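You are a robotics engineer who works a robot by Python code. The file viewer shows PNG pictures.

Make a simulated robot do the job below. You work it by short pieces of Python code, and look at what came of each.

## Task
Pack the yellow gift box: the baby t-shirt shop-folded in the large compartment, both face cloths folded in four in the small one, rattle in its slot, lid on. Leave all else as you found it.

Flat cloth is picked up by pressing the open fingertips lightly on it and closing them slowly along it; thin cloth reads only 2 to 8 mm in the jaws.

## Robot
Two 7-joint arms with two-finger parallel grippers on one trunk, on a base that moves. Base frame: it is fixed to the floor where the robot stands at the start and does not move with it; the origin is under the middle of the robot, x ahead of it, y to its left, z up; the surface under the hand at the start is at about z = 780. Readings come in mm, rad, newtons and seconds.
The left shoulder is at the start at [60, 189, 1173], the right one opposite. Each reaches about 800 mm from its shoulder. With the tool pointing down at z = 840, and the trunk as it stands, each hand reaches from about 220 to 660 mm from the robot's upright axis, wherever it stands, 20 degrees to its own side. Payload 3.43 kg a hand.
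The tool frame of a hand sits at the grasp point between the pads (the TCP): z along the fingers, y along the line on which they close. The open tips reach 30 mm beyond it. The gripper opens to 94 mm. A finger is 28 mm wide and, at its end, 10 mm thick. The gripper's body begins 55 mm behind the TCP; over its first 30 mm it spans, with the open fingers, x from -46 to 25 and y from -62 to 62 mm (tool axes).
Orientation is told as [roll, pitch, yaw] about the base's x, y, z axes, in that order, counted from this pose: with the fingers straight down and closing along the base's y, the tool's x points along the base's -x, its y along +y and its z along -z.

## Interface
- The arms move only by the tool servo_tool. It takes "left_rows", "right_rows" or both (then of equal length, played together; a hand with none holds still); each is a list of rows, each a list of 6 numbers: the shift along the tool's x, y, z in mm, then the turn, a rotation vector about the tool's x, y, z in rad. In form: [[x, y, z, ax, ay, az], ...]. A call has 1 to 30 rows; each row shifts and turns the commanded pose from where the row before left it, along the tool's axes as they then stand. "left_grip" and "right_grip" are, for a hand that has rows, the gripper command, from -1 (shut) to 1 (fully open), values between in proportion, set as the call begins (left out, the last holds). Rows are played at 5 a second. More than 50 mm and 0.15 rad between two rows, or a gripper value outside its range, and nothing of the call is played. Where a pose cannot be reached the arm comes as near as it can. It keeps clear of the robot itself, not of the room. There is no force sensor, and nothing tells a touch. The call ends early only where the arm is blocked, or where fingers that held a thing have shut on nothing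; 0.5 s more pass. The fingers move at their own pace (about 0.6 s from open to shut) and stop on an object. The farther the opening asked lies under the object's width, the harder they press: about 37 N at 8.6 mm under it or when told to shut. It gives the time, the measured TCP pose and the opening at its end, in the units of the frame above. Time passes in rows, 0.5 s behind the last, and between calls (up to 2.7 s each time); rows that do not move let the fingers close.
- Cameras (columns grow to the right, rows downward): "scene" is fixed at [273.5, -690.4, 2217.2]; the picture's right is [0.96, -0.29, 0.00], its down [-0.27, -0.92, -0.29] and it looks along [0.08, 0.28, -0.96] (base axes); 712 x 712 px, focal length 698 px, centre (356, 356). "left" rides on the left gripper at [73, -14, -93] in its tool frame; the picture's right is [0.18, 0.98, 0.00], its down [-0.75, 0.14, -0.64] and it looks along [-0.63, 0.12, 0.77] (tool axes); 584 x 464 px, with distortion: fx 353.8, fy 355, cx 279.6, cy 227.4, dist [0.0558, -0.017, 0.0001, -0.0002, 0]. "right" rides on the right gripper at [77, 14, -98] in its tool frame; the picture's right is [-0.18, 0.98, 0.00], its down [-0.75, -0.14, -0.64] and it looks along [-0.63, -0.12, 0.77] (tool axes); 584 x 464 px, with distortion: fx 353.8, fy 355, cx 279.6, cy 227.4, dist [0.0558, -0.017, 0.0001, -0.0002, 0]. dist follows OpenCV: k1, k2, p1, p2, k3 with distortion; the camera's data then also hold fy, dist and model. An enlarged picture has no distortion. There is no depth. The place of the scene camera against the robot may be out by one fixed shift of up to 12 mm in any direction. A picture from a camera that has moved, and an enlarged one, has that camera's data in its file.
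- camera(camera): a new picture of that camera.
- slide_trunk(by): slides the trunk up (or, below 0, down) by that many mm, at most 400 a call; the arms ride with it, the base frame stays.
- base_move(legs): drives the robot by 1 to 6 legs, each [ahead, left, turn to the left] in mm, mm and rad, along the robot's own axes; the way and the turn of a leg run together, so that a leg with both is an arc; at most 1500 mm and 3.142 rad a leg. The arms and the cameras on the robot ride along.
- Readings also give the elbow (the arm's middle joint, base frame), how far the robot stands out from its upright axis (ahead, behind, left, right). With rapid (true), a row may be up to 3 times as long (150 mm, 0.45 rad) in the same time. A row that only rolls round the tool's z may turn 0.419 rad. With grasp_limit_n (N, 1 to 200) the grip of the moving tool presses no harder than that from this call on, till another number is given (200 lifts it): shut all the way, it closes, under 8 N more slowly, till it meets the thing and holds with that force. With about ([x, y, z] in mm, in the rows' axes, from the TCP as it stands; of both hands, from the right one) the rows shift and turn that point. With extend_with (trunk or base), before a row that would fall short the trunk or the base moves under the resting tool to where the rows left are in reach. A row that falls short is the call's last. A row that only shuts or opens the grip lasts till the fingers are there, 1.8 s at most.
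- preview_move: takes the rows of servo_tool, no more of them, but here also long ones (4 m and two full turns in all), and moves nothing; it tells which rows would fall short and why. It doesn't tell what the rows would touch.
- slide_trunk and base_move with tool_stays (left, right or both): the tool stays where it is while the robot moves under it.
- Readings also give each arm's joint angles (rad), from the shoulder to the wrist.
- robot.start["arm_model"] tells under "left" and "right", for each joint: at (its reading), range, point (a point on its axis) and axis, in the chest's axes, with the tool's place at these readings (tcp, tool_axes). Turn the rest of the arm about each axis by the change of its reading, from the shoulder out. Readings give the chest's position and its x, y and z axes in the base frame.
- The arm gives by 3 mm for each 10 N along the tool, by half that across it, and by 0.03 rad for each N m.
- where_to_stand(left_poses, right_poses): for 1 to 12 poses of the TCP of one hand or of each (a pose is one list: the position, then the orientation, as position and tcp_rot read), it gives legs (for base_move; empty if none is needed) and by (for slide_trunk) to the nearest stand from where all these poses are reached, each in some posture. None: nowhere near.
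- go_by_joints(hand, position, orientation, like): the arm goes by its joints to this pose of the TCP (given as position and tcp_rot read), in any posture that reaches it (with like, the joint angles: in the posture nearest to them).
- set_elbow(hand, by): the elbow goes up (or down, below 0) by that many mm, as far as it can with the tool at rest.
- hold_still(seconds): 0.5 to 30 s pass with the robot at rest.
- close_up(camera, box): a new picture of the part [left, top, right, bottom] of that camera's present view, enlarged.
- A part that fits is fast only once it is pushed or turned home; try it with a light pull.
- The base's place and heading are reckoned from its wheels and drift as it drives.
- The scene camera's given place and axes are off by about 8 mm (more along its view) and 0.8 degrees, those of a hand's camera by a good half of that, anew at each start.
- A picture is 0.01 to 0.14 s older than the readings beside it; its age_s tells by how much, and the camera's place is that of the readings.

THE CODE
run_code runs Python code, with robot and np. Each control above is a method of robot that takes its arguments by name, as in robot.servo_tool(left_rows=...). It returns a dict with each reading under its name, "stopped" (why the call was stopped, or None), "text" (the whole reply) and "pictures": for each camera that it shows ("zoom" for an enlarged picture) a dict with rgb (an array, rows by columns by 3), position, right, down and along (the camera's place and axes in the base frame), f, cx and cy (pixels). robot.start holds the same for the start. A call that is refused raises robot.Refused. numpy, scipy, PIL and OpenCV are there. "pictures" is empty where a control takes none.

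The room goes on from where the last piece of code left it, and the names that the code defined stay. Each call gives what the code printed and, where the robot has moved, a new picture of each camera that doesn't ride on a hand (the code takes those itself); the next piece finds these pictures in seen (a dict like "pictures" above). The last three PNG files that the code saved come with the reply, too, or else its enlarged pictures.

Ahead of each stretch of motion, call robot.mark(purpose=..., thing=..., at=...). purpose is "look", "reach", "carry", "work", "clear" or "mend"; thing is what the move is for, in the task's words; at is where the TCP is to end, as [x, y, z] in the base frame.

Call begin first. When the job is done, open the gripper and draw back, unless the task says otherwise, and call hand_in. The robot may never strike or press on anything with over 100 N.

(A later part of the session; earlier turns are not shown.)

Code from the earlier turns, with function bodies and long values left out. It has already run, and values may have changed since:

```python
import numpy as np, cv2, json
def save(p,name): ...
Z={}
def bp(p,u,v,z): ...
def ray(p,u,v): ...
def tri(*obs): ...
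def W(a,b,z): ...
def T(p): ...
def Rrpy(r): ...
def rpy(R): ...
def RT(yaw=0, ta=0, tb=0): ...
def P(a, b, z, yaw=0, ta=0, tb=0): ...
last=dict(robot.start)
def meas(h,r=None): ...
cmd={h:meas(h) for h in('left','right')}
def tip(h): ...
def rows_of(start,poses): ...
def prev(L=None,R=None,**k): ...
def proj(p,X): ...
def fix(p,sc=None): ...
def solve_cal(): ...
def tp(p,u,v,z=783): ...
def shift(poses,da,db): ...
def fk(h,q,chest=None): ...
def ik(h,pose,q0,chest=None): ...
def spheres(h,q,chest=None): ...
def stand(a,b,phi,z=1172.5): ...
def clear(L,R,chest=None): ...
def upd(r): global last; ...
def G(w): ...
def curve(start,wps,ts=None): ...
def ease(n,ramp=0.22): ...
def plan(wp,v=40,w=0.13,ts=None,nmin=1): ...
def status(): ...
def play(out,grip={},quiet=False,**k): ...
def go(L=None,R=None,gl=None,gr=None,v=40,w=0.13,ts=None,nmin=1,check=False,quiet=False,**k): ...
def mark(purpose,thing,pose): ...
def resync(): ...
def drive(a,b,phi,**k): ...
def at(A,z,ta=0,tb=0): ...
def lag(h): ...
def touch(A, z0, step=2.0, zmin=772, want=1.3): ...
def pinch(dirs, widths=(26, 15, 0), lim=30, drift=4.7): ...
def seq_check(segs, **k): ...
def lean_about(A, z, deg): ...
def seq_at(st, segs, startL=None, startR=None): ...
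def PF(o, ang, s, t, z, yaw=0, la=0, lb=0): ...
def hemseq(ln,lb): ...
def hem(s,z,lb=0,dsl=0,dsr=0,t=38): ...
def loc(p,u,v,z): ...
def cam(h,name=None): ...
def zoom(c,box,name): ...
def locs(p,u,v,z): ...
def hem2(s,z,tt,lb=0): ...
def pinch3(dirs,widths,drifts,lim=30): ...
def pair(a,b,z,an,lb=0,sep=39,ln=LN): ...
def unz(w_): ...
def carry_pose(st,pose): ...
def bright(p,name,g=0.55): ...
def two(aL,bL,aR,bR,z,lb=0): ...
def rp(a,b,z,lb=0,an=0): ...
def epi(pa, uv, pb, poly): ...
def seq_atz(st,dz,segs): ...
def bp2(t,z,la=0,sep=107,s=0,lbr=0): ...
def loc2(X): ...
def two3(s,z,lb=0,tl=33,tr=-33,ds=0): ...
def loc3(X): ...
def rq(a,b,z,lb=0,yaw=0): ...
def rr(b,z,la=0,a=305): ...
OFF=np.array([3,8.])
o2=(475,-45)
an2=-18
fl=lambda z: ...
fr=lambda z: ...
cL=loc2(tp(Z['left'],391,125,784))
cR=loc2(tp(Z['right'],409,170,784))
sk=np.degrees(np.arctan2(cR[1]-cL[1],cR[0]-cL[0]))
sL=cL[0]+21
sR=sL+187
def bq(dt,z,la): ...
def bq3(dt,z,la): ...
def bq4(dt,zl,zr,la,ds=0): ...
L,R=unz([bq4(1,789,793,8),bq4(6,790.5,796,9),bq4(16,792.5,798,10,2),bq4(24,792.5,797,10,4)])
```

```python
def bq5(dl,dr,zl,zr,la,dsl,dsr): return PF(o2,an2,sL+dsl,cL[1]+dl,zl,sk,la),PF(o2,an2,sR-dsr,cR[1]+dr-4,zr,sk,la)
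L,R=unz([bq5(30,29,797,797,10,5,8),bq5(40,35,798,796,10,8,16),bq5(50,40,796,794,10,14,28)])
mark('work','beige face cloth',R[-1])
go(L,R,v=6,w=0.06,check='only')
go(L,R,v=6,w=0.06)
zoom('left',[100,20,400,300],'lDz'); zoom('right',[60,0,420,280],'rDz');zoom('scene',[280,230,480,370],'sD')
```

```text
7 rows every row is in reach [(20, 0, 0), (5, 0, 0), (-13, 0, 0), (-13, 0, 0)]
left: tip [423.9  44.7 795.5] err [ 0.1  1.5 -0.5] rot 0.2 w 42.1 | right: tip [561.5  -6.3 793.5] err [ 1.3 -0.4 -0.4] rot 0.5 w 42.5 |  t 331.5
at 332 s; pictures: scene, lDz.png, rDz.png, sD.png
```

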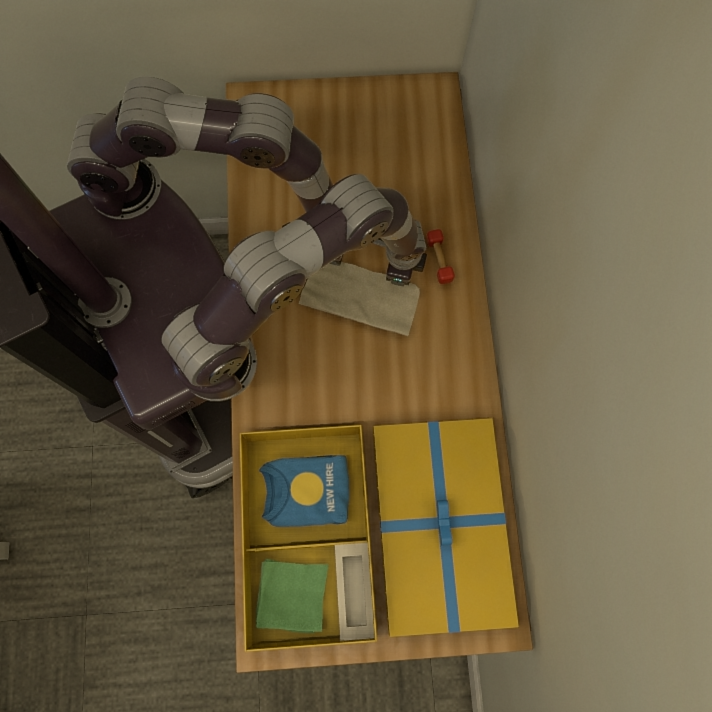

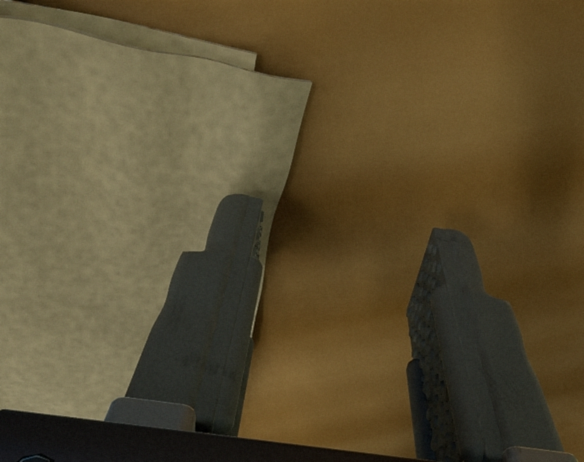

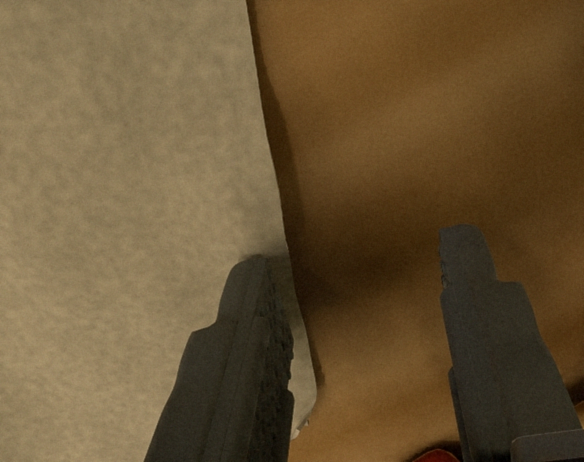

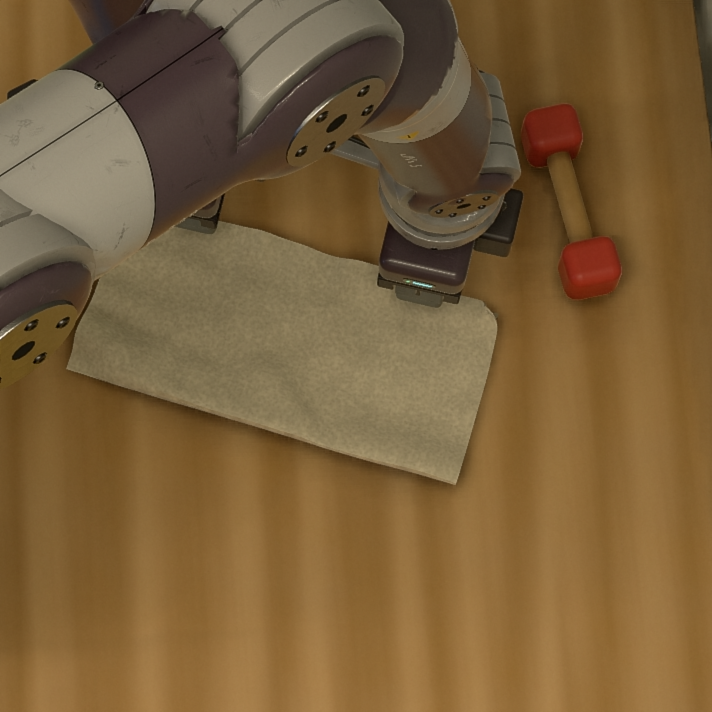

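```python
zoom('scene',[390,265,440,315],'sD2'); zoom('right',[200,180,300,280],'rDz2'); 
for k,(u,v) in {'foldnear':(67,369),'foldfar':(457,485),'far1':(497,318),'far2':(484,302),'mid':(300,245)}.items():
    print(k,tp(Z['sD'],u,v,783).round(1),loc2(tp(Z['sD'],u,v,783)).round(1))
for k,(u,v) in {'topc':(312,82),'lowc':(257,53)}.items(): print(k,T(bp(Z['lDz'],u,v,783)).round(1),loc2(T(bp(Z['lDz'],u,v,783))).round(1))
for k,(u,v) in {'e0':(247,0),'e1':(288,250),'e2':(316,400)}.items(): print(k,T(bp(Z['rDz'],u,v,786)).round(1),loc2(T(bp(Z['rDz'],u,v,786))).round(1))
print(last['right_joint_angles'] if 'right_joint_angles' in last else [k for k in last])
```

```text
foldnear [341.4 -74.9 783. ] [-117.8  -69.7]
foldfar [ 574.5 -164.1  783. ] [131.4 -82.6]
far1 [608.3 -57.4 783. ] [130.6  29.4]
far2 [601.2 -46.3 783. ] [120.4  37.7]
mid [489.8  -1.3 783. ] [ 0.6 46.1]
topc [389.4  43.9 783. ] [-108.9   58.1]
lowc [382.1  33.4 783. ] [-112.6   45.8]
e0 [496.6   0.4 786. ] [ 6.5 49.8]
e1 [546.5 -19.9 786. ] [60.3 45.9]
e2 [594.5 -38.4 786. ] [111.6  43.2]
['stopped', 'text', 't', 'left_position', 'left_tcp_rot', 'left_gripper_width', 'left_joint angles', 'left_elbow', 'right_position', 'right_tcp_rot', 'right_gripper_width', 'right_joint angles', 'right_elbow', 'trunk travel left (down, up)', 'robot x, y, heading', 'stands out', 'chest position', 'chest axes', 'pictures', 'arm_model', "left joints allow a turn about the tool's z of", "right joints allow a turn about the tool's z of"]
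at 332 s; pictures: sD2.png, rDz2.png
```

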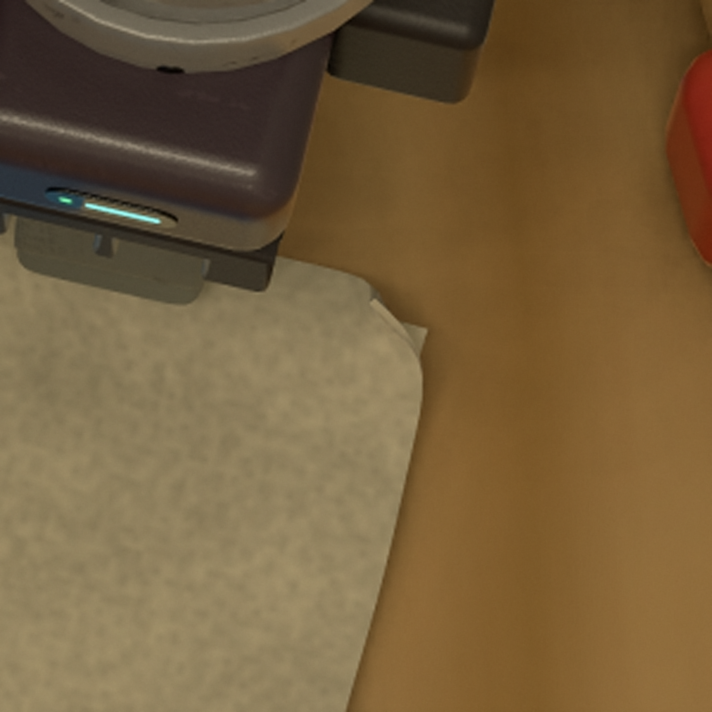

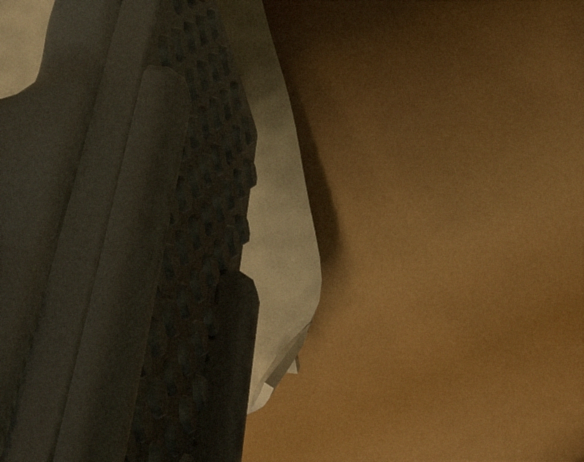

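```python
an3=an2-3
pc=T(PF(o2,an2,-9,-9,800)[0])[:2]; print(pc)
L=[PF(o2,an2,-85,80,825,sk,6),P(375,110,880,-10),P(340,150,930,0)]
R=[PF(o2,an2,66,60,820,sk,6),PF(o2,an2,35,25,855,42,2),rp(pc[0],pc[1],870,0,an3)]
go(L,R,v=35,w=0.13,check='only')
print(last['right_joint angles'],last["right joints allow a turn about the tool's z of"])
```

```text
[463.7 -50.8]
16 rows every row is in reach [(-13, 0, 0), (-5, 0, 0), (42, 0, 0), (80, 0, 0), (99, 0, 0), (113, 0, 0), (113, 0, 0)]
[-0.145, 0.906, 0.482, 1.408, 0.459, 0.232, 0.45] [2.618, -3.665]
at 332 s; pictures: scene
```

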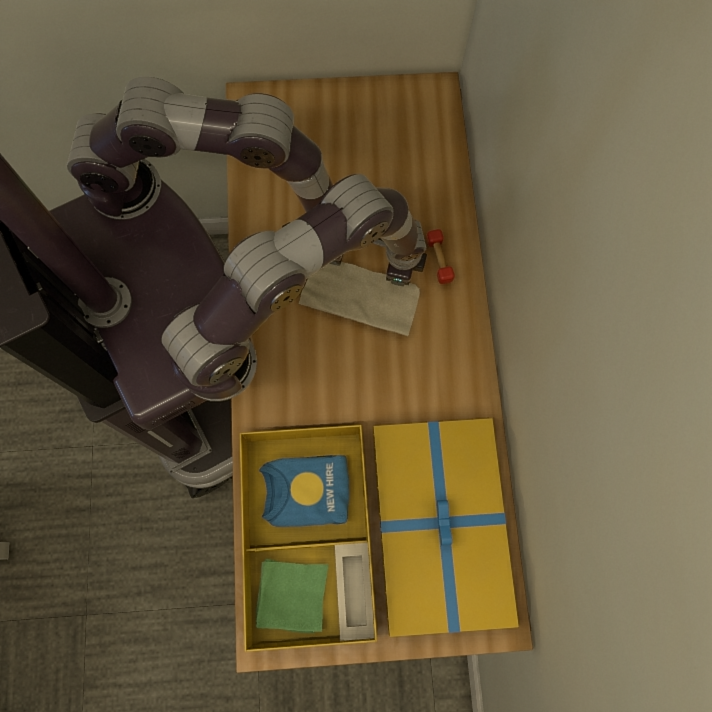

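```python
mark('reach','beige face cloth',R[-1])
go(L,R,gr=40,v=35,w=0.13)
cam('right','rE'); cam('left','lE'); zoom('scene',[280,230,480,370],'sE')
```

```text
left: tip [339.8 150.9 929.1] err [-0.3  1.  -0.9] rot 0.4 w 42.1 | right: tip [464.6 -50.7 869.9] err [ 0.9  0.1 -0.1] rot 0.3 w 39.4 |  t 335.8
at 336 s; pictures: scene, rE.png, lE.png, sE.png
```

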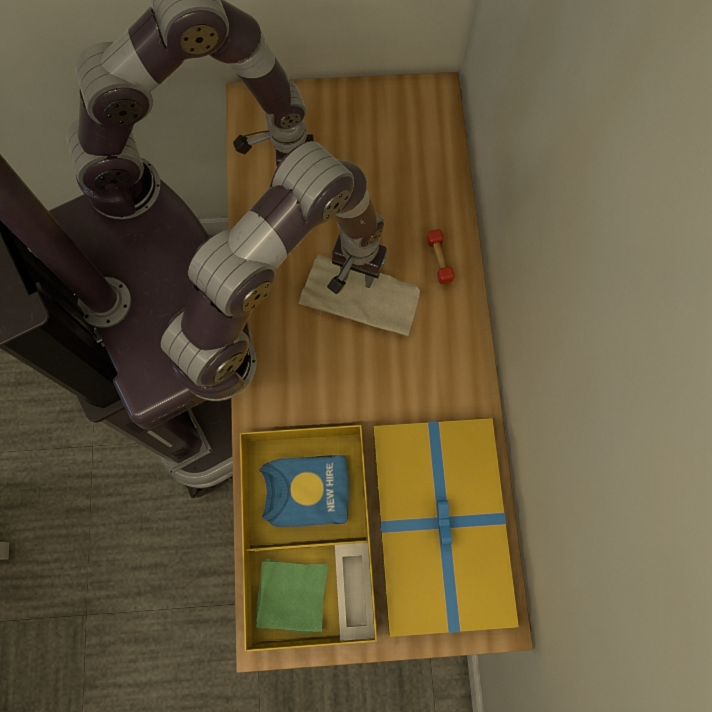

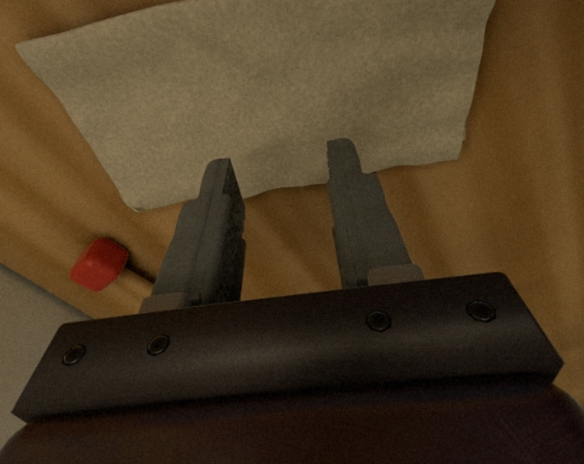

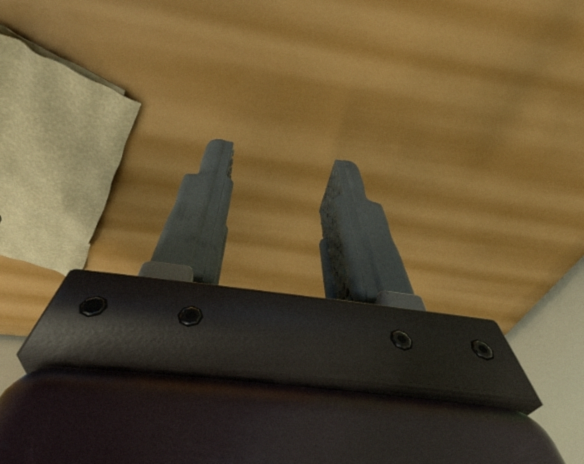

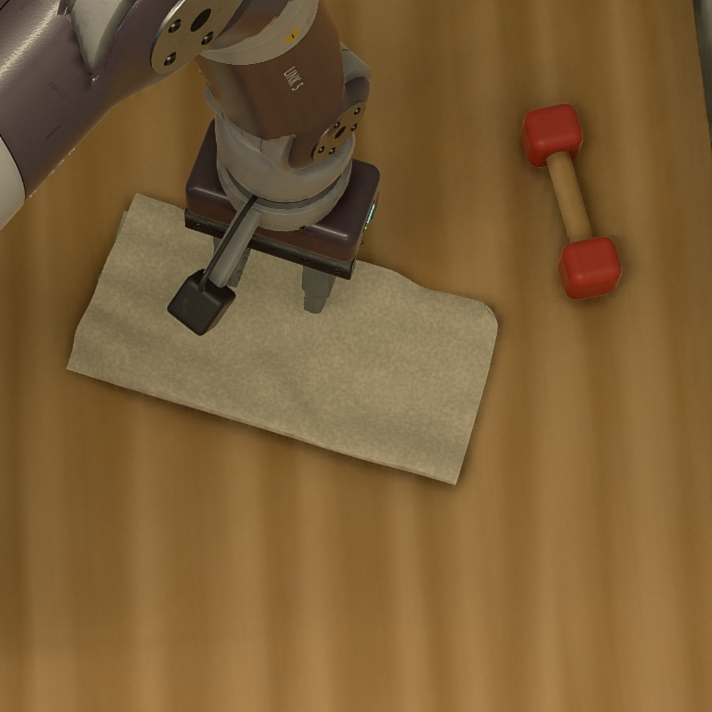

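```python
for k,(u,v) in {'foldfar':(16,44),'openfar':(137,211),'opennear':(460,158),'nearedge':(493,0),'foldmid':(180,0),'openmid':(290,187)}.items():
    X=T(bp(Z['rE'],u,v,785)); print(k,X.round(1),loc2(X).round(1))
for k,(u,v) in {'foldnear':(67,369),'foldfar':(457,485),'openfar':(498,310),'opennear':(135,193),'lownear':(124,212)}.items():
    X=tp(Z['sE'],u,v,783);print('scene',k,X.round(1),loc2(X).round(1))
```

```text
foldfar [ 572.3 -150.6  785. ] [125.1 -70.3]
openfar [602.3 -37.4 785. ] [118.7  46.6]
opennear [385.9  45.1 785. ] [-112.6   58.1]
nearedge [350.6 -36.5 785. ] [-120.9  -30.3]
foldmid [ 483.5 -120.3  785. ] [ 31.4 -69. ]
openmid [493.5   4.7 785. ] [ 2.2 53. ]
scene foldnear [341.4 -74.9 783. ] [-117.8  -69.7]
scene foldfar [ 574.5 -164.1  783. ] [131.4 -82.6]
scene openfar [609.4 -52.2 783. ] [130.   34.7]
scene opennear [388.7  40.1 783. ] [-108.3   54.3]
scene lownear [381.2  27.6 783. ] [-111.6   40.1]
at 336 s; pictures: none, as the robot has not moved
```

```python
an3=-20
pc=T(PF(o2,an2,-11.5,-8,800)[0])[:2]; print(pc)
A=lambda z: rp(pc[0],pc[1],z,0,an3)
mark('reach','beige face cloth',A(781))
go(None,[A(820),A(786)],v=25)
zz=touch({'right':A},786,step=2.0,zmin=778,want=2.6)
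cam('right','rF')
```

```text
[461.6 -49.1]
left: tip [339.6 150.6 929.3] err [-0.6  0.7 -0.7] rot 0.4 w 42.1 | right: tip [462.5 -48.6 785.7] err [ 1.   0.6 -0.3] rot 0.5 w 39.4 |  t 337.3
{'right': (784.0, np.float64(783.8), -0.2)}
{'right': (782.0, np.float64(783.3), 1.3)}
{'right': (780.0, np.float64(783.2), 3.2)}
at 339 s; pictures: scene, rF.png
```

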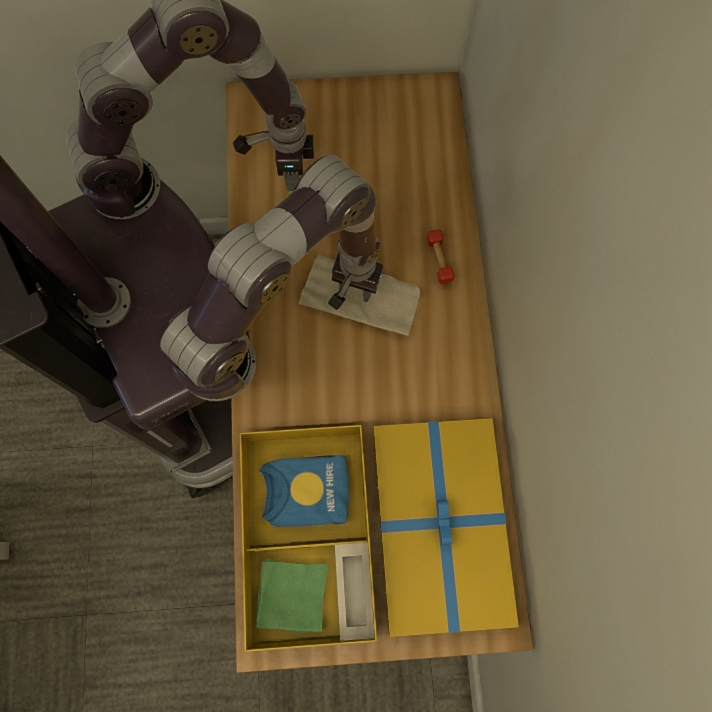

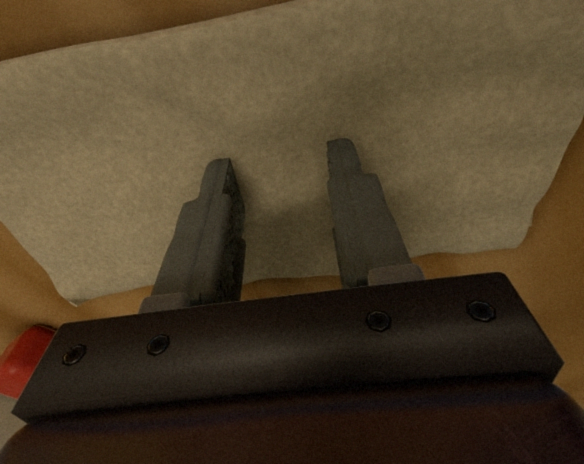

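```python
mark('work','beige face cloth',A(780))
pinch({'right':np.array([1.,0])},widths=(28,16,0),drift=0,lim=35)
cam('right','rG'); zoom('scene',[280,230,480,370],'sG')
```

```text
left: tip [339.5 150.6 929.3] err [-0.7  0.7 -0.7] rot 0.4 w 42.1 | right: tip [462.8 -48.8 783.2] err [1.1 0.3 3.2] rot 0.3 w 27.3 |  t 339.6
left: tip [339.5 150.5 929.4] err [-0.6  0.6 -0.6] rot 0.4 w 42.1 | right: tip [462.7 -48.8 783.2] err [1.  0.3 3.2] rot 0.2 w 14.8 |  t 340.4
left: tip [339.5 150.5 929.4] err [-0.6  0.6 -0.6] rot 0.4 w 42.1 | right: tip [462.4 -48.7 783.3] err [0.9 0.3 3.3] rot 0.2 w 3.1 |  t 345.8
at 346 s; pictures: scene, rG.png, sG.png
```

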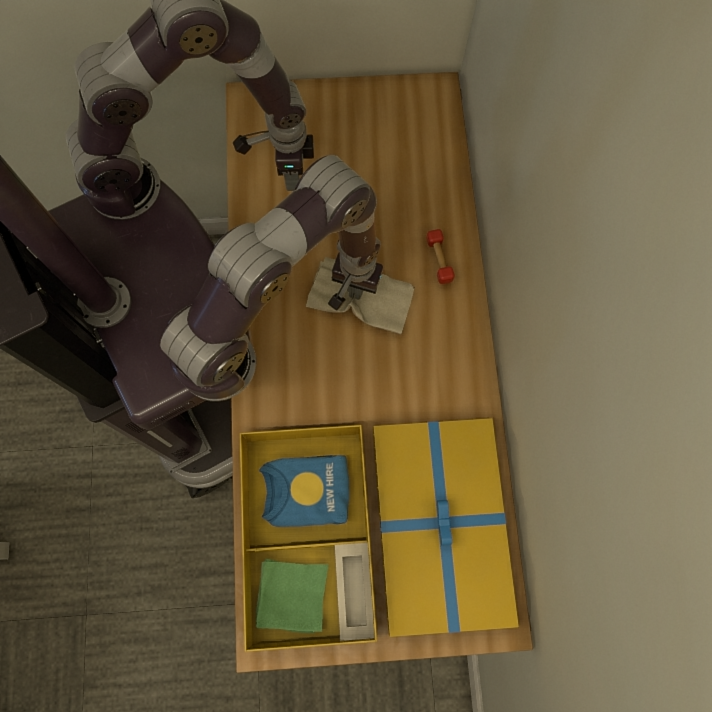

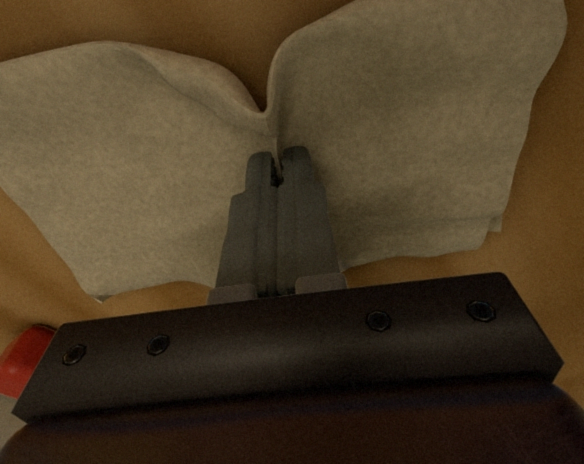

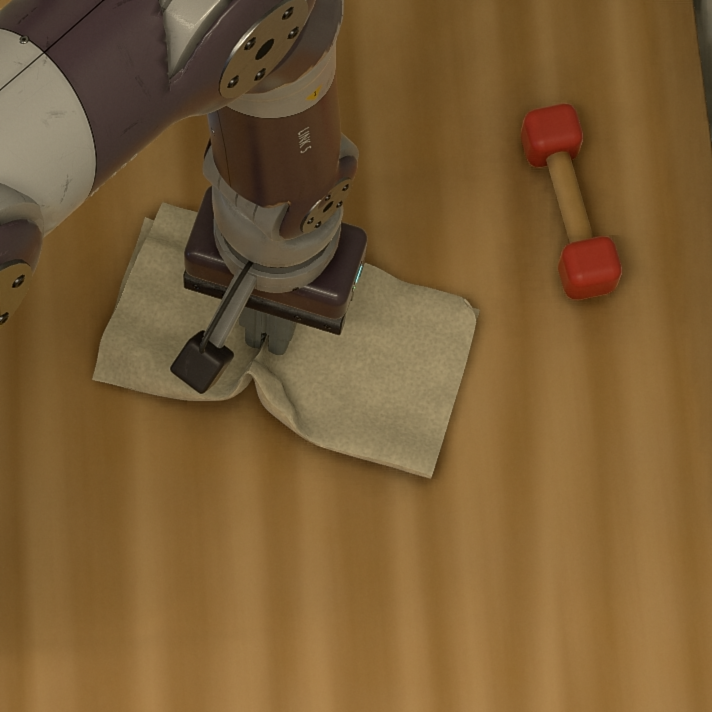

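```python
Rl=[A(850),rp(pc[0]-3,pc[1]-8,920,0,an3+2),rp(pc[0]-15,pc[1]-50,985,0,an3+8)]
mark('carry','beige face cloth',rp(363,-661,812,7))
go(None,Rl,v=25)
cam('right','rH'); cam('left','lH'); zoom('scene',[280,230,480,370],'sH')
```

```text
left: tip [340.  150.4 929.4] err [-0.2  0.5 -0.6] rot 0.4 w 42.1 | right: tip [448.4 -98.4 985.1] err [1.8 0.7 0.1] rot 0.2 w 2.7 |  t 348.7
at 349 s; pictures: scene, rH.png, lH.png, sH.png
```

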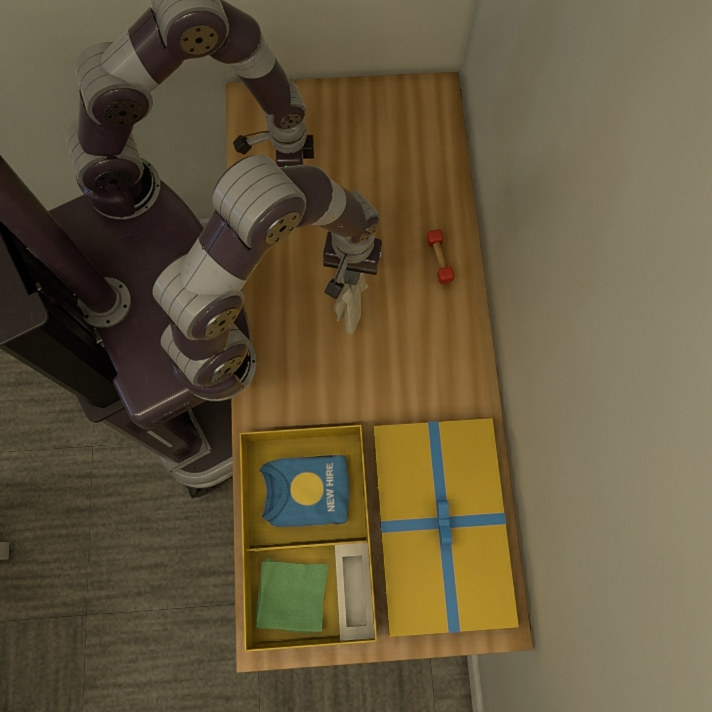

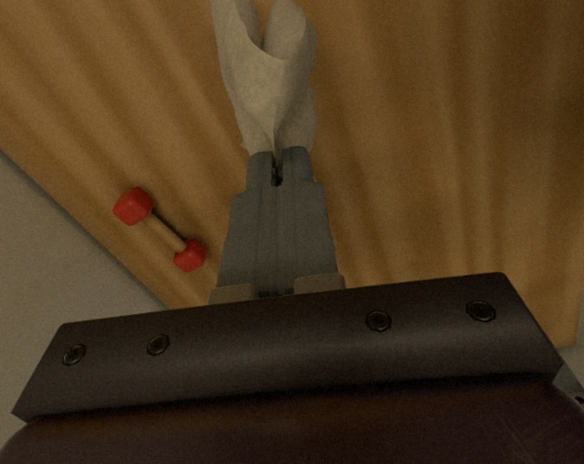

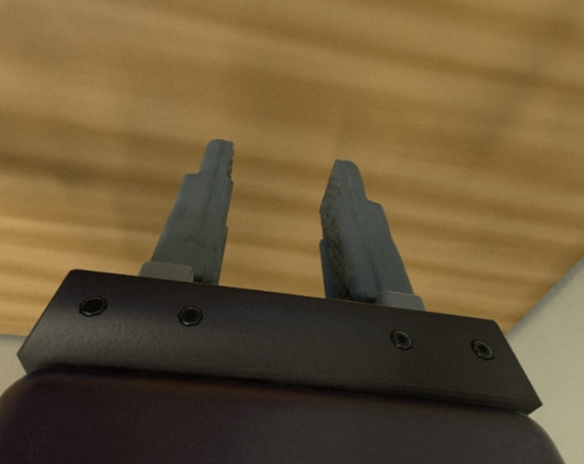

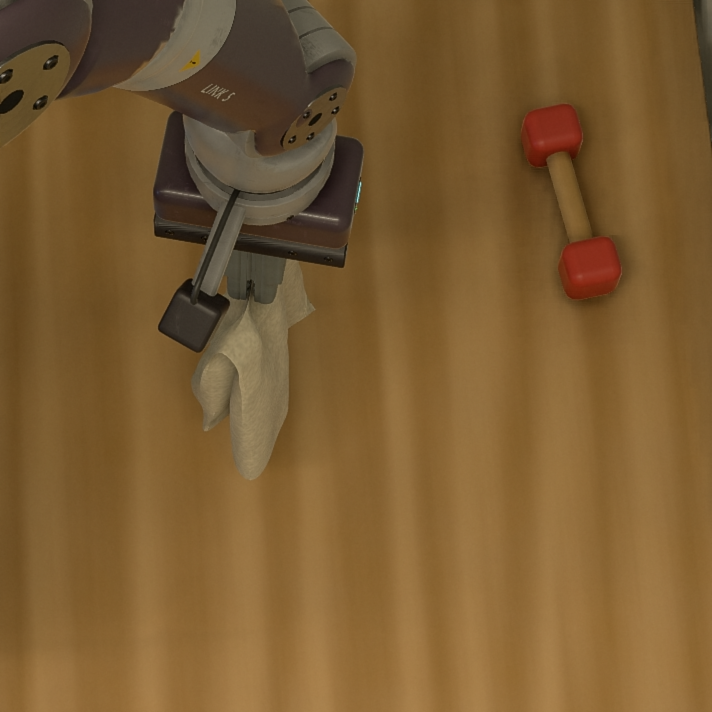

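```python
zoom('right',[180,0,360,190],'rHz'); zoom('scene',[315,265,385,340],'sHz'); 
print([k for k in Z])
```

```text
['top', 'shirt', 'box', 'left0', 'right0', 'collar', 'beige', 'slot', 'lz', 'rz', 'rz2', 'r1', 'l1', 'box1', 'shirt1', 'l2', 'r2', 'left', 'right', 'shirt2', 'a', 'b', 'l3', 'r3', 'c', 'top2', 'l5', 'r5', 'l6', 'r6', 'lb', 'rb', 'r7', 'r8', 'l9', 'r9', 'd', 'r10', 'r11', 'lA', 'rA', 'lAz', 'rAz', 'lBz', 'rBz', 'rB', 'sB', 'lCz', 'rCz', 'sC', 'rC', 'lC', 'sC2', 'lDz', 'rDz', 'sD', 'sD2', 'rDz2', 'rE', 'lE', 'sE', 'rF', 'rG', 'sG', 'rH', 'lH', 'sH', 'rHz', 'sHz']
at 349 s; pictures: rHz.png, sHz.png
```

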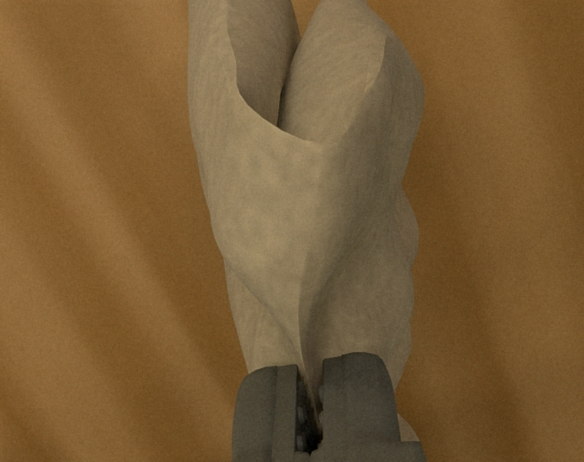

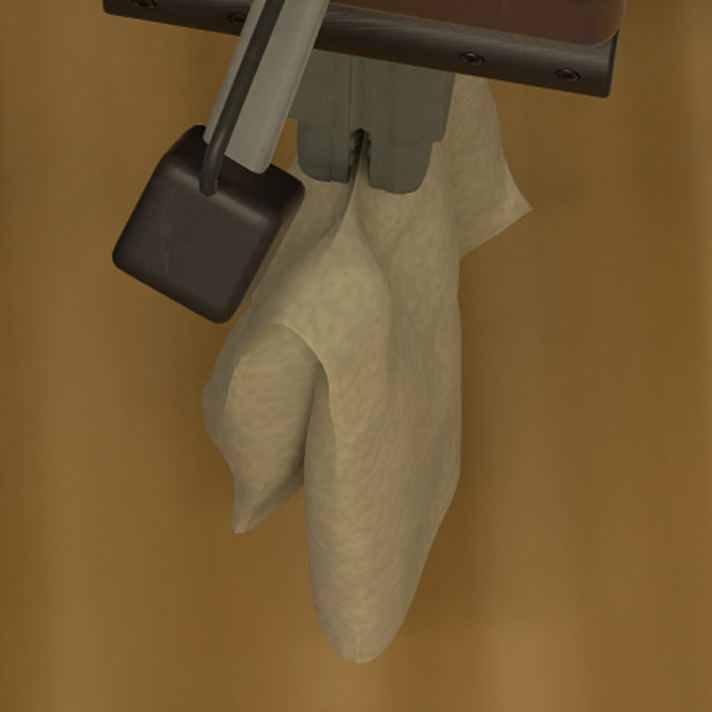

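```python
b0=-661
Rl=[rp(410,-250,1025,0,-8),rp(345,-500,1030,0,-2),rp(302,-645,1022),rp(290,b0,995)]
go(None,Rl,v=40,check='only')
go(None,Rl,v=40,check=True)
cam('right','rI'); zoom('scene',[210,480,400,670],'sI')
```

```text
21 rows every row is in reach [(156, 0, 0), (219, 0, 0), (251, 0, 0), (234, 0, 0), (244, 0, 0), (261, 0, 0), (261, 0, 0), (261, 0, 0)]
left: tip [339.5 149.  929.6] err [-0.7 -0.9 -0.4] rot 0.4 w 42.1 | right: tip [ 290.1 -659.9  995.8] err [0.1 1.1 0.8] rot 0.2 w 2.7 |  t 354.2
at 355 s; pictures: scene, rI.png, sI.png
```

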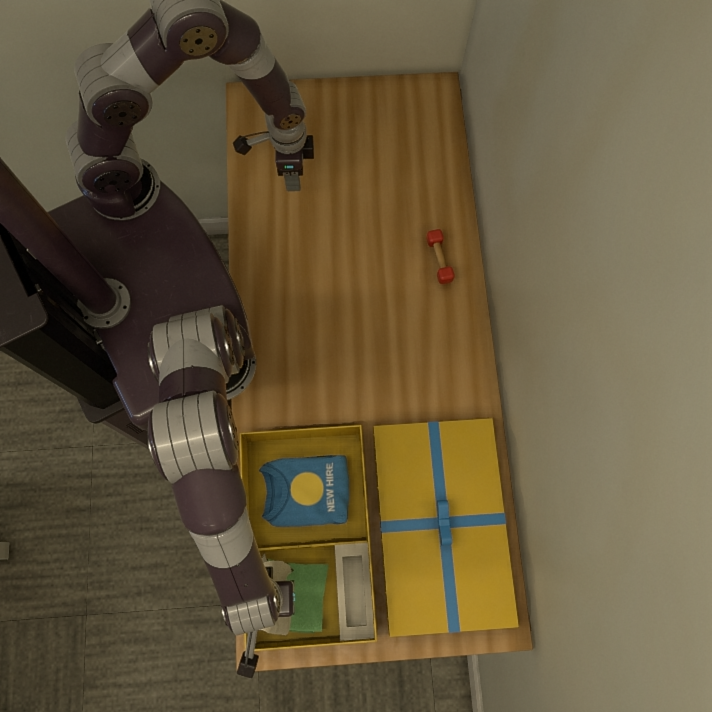

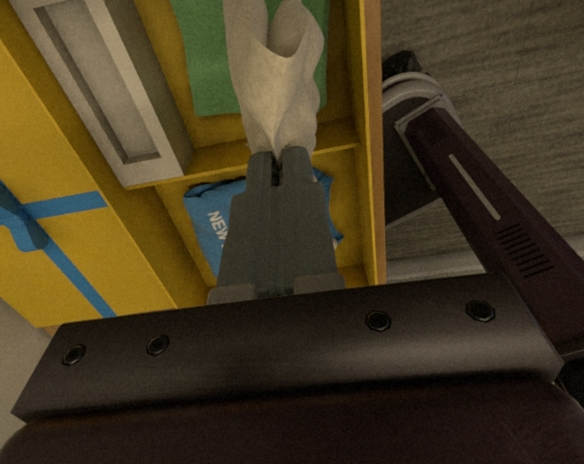

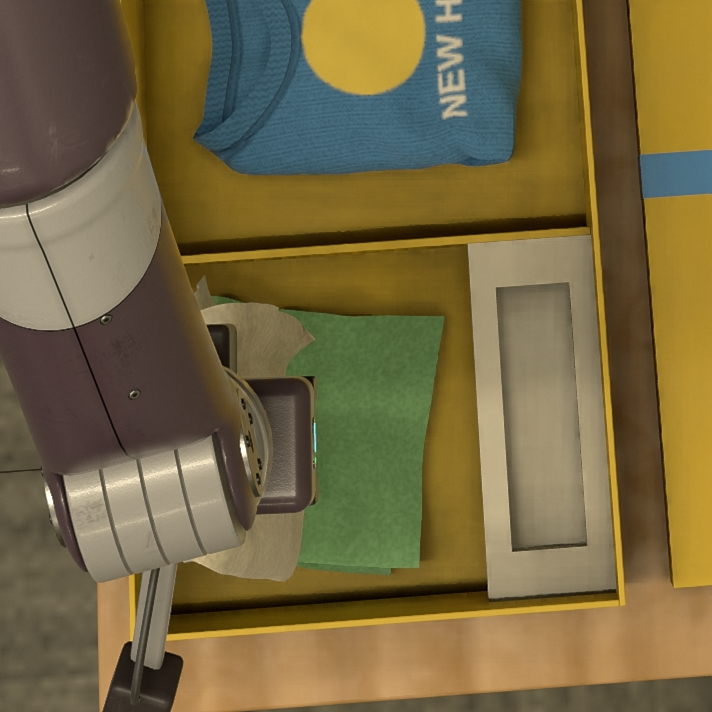

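```python
for k,(u,v,z) in {'farc_open':(313,340,872),'far_open_side':(275,305,900),'farc_fold':(290,580,875),'far_mid':(303,530,875),'nearc':(205,278,895),'green_fl':(444,317,792),'green_fr':(419,567,792),'div':(300,252,865),'rightwall':(400,620,870)}.items():
    print(k,tp(Z['sI'],u,v,z).round(1))
# slot corners: scene + hand
sc={'top_nl':(496,288),'top_fl':(568,282),'top_fr':(587,546),'top_nr':(512,551)}
for k,(u,v) in sc.items(): print(k,tp(Z['sI'],u,v,839).round(1))
zoom('right',[0,0,240,260],'rIz')
```

```text
farc_open [ 315.8 -631.6  872. ]
far_open_side [ 300.3 -614.1  900. ]
farc_fold [ 300.9 -740.7  875. ]
far_mid [ 307.9 -718.6  875. ]
nearc [ 266.4 -599.3  895. ]
green_fl [ 378.1 -625.2  792. ]
green_fr [ 359.  -746.2  792. ]
div [ 310.4 -589.4  865. ]
rightwall [ 352.3 -762.3  870. ]
top_nl [ 406.6 -612.6  839. ]
top_fl [ 443.1 -612.   839. ]
top_fr [ 444.3 -737.6  839. ]
top_nr [ 407.3 -737.6  839. ]
at 355 s; pictures: rIz.png
```

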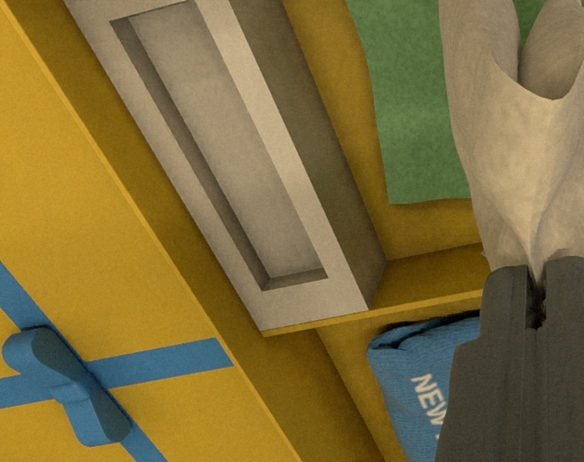

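```python
print(OFF)
def intool(p,pose):
    q=dict(fix(p)); p0,R_=pose
    q['position']=R_.T@(np.array(q['position'])+W(3,8,0)-p0)
    for k in ('right','down','along'): q[k]=R_.T@np.array(q[k])
    return q
pH=rp(448.4,-98.4,985.1,0,an3+8); pI=meas('right')
a_=intool(Z['sHz'],pH); b_=intool(Z['sI'],pI)
for k,(x,y) in {'openfar':((531,210),(313,340)),'foldfar':((360,662),(288,581))}.items():
    print(k,tri((a_,*x),(b_,*y)))
```

```text
[3. 8.]
openfar (array([-36. , -34.6, 145. ]), [5.221143088891666, 5.221143088891683])
foldfar (array([ 72.6, -15.8, 144.6]), [2.5680120714630217, 2.568012071462991])
at 355 s; pictures: none, as the robot has not moved
```

```python
b0=-664
Rl=[rp(276,b0,962),rp(251,b0,935),rp(245,b0,910),rp(264,b0,904,2),rp(284,b0,897,4)]
go(None,Rl,v=15,check='only')
go(None,Rl,v=15,check=True)
print(last['right_joint angles'])
cam('right','rJ'); zoom('scene',[210,480,400,670],'sJ')
```

```text
13 rows every row is in reach [(261, 0, 0), (261, 0, 0), (261, 0, 4), (261, 0, 0), (261, 0, 0), (261, 0, 0)]
left: tip [339.4 149.1 929.6] err [-0.7 -0.8 -0.4] rot 0.4 w 42.1 | right: tip [ 284.  -663.3  898.8] err [-0.1  0.7  1.8] rot 0.3 w 2.7 |  t 358.1
[1.817, 0.588, 0.426, 1.682, -0.145, 0.461, -2.784]
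at 358 s; pictures: scene, rJ.png, sJ.png
```

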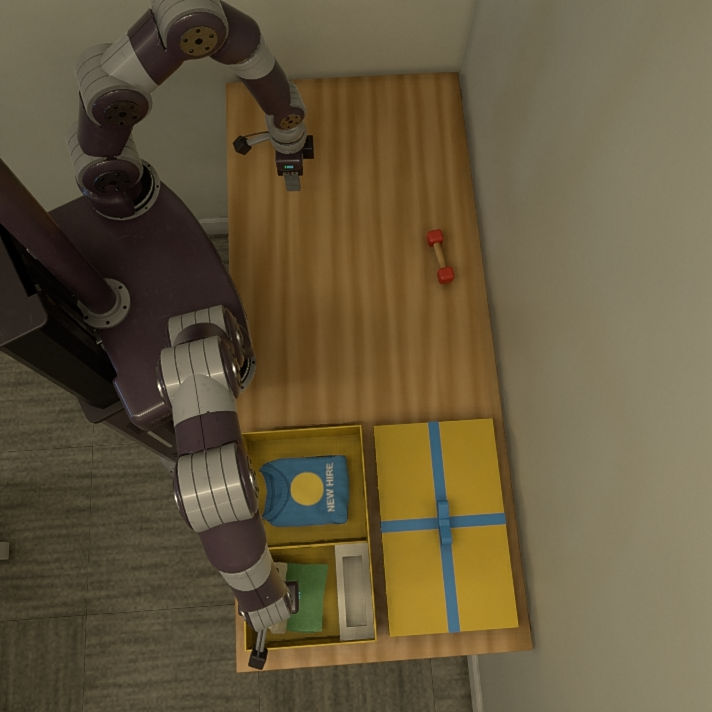

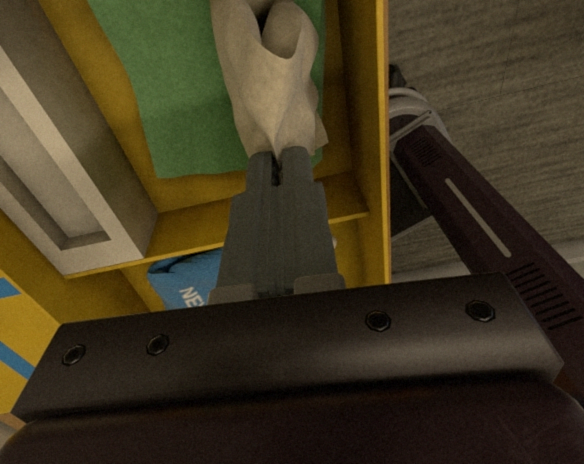

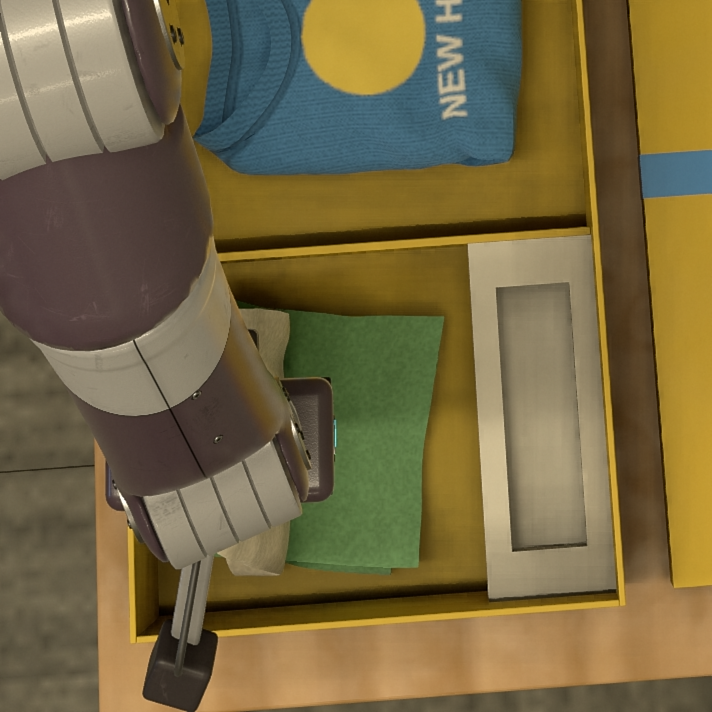

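```python
Rl=[rp(293,b0,884,5),rp(319,b0,870,7),rp(343,b0,845,8),rp(353,b0,824,8)]
go(None,Rl,v=15,check=True)
cam('right','rK'); zoom('scene',[210,480,400,670],'sK')
```

```text
left: tip [339.7 149.3 929.5] err [-0.5 -0.6 -0.5] rot 0.4 w 42.1 | right: tip [ 353.3 -663.2  825.3] err [0.4 0.9 1.3] rot 0.4 w 2.7 |  t 360.3
at 360 s; pictures: scene, rK.png, sK.png
```

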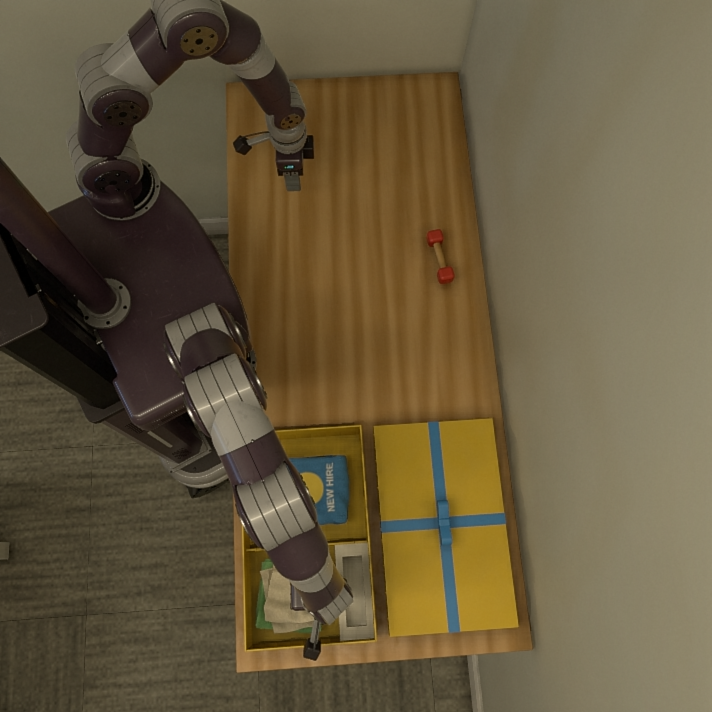

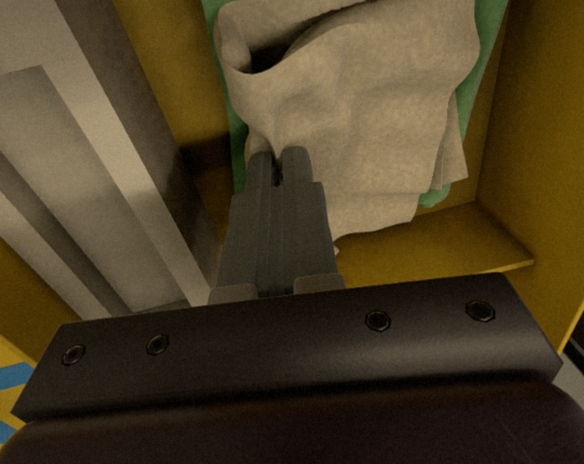

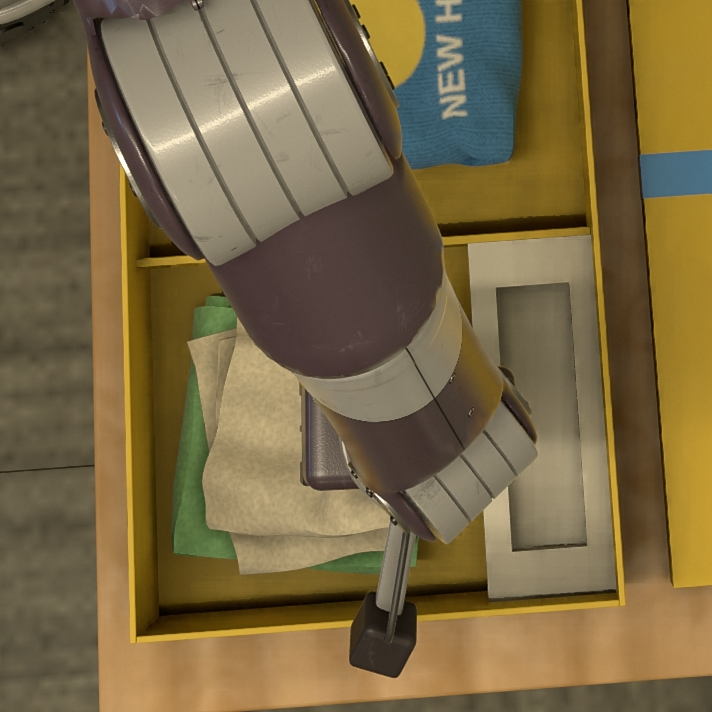

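```python
go(None,[rp(356,b0-2,812,7)],v=10)
mark('clear','beige face cloth',rp(350,b0-2,900,4))
play({'right':[cmd['right']]*2},{'right':34})
cam('right','rL')
go(None,[rp(356,b0-2,840,7),rp(354,b0-2,885,5)],v=20)
cam('right','rM'); zoom('scene',[210,480,400,670],'sM')
```

```text
left: tip [339.7 149.3 929.5] err [-0.5 -0.6 -0.5] rot 0.4 w 42.1 | right: tip [ 356.  -664.9  813.4] err [0.2 1.1 1.4] rot 0.3 w 2.7 |  t 361.1
left: tip [339.7 149.3 929.5] err [-0.5 -0.6 -0.5] rot 0.4 w 42.1 | right: tip [ 355.6 -665.4  813.4] err [-0.2  0.6  1.4] rot 0.4 w 33.5 |  t 361.8
left: tip [339.7 149.1 929.5] err [-0.4 -0.8 -0.5] rot 0.4 w 42.1 | right: tip [ 353.9 -665.5  886.1] err [-0.   0.5  1.1] rot 0.2 w 33.5 |  t 363.4
at 363 s; pictures: scene, rL.png, rM.png, sM.png
```

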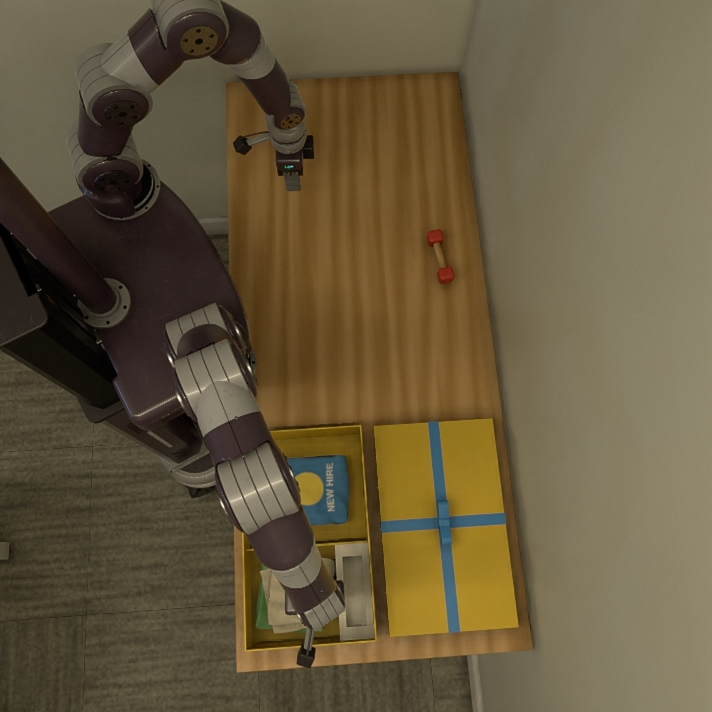

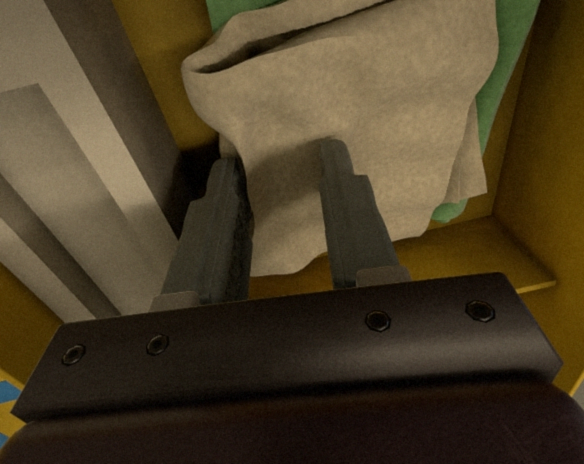

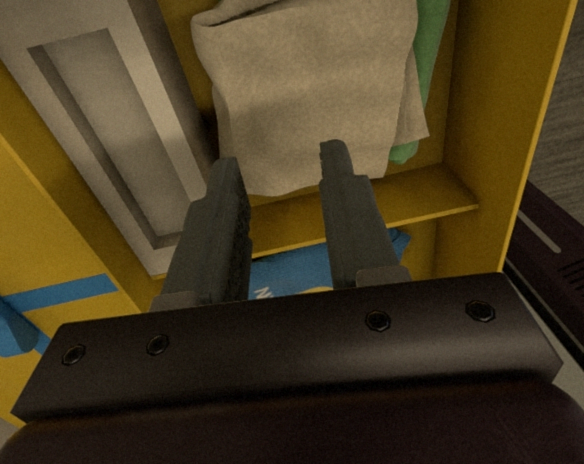

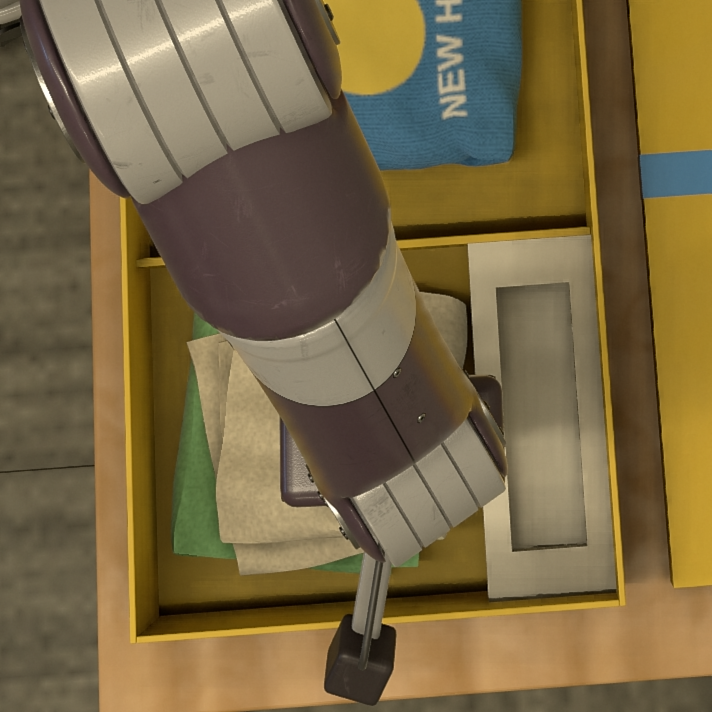

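```python
zoom('right',[0,0,240,300],'rMz')
bright(Z['rMz'],'rMzb',1.5); bright(Z['rIz'],'rIzb',1.4); bright(Z['rJ'],'rJb',1.5)
```

```text
Traceback (most recent call last):
  File "code157", line 2, in <module>
    bright(Z['rMz'],'rMzb',1.5); bright(Z['rIz'],'rIzb',1.4); bright(Z['rJ'],'rJb',1.5)
    ~~~~~~^^^^^^^^^^^^^^^^^^^^^
  File "code49", line 6, in bright
    a=(np.asarray(p['rgb'])/255.)**g; Image.fromarray((a*255).astype(np.uint8)).save(name)
                                      ~~~~~~~~~~~~~~~~~~~~~~~~~~~~~~~~~~~~~~~~~~~~~~^^^^^^
ValueError: unknown file extension:
at 363 s; pictures: rMz.png
```

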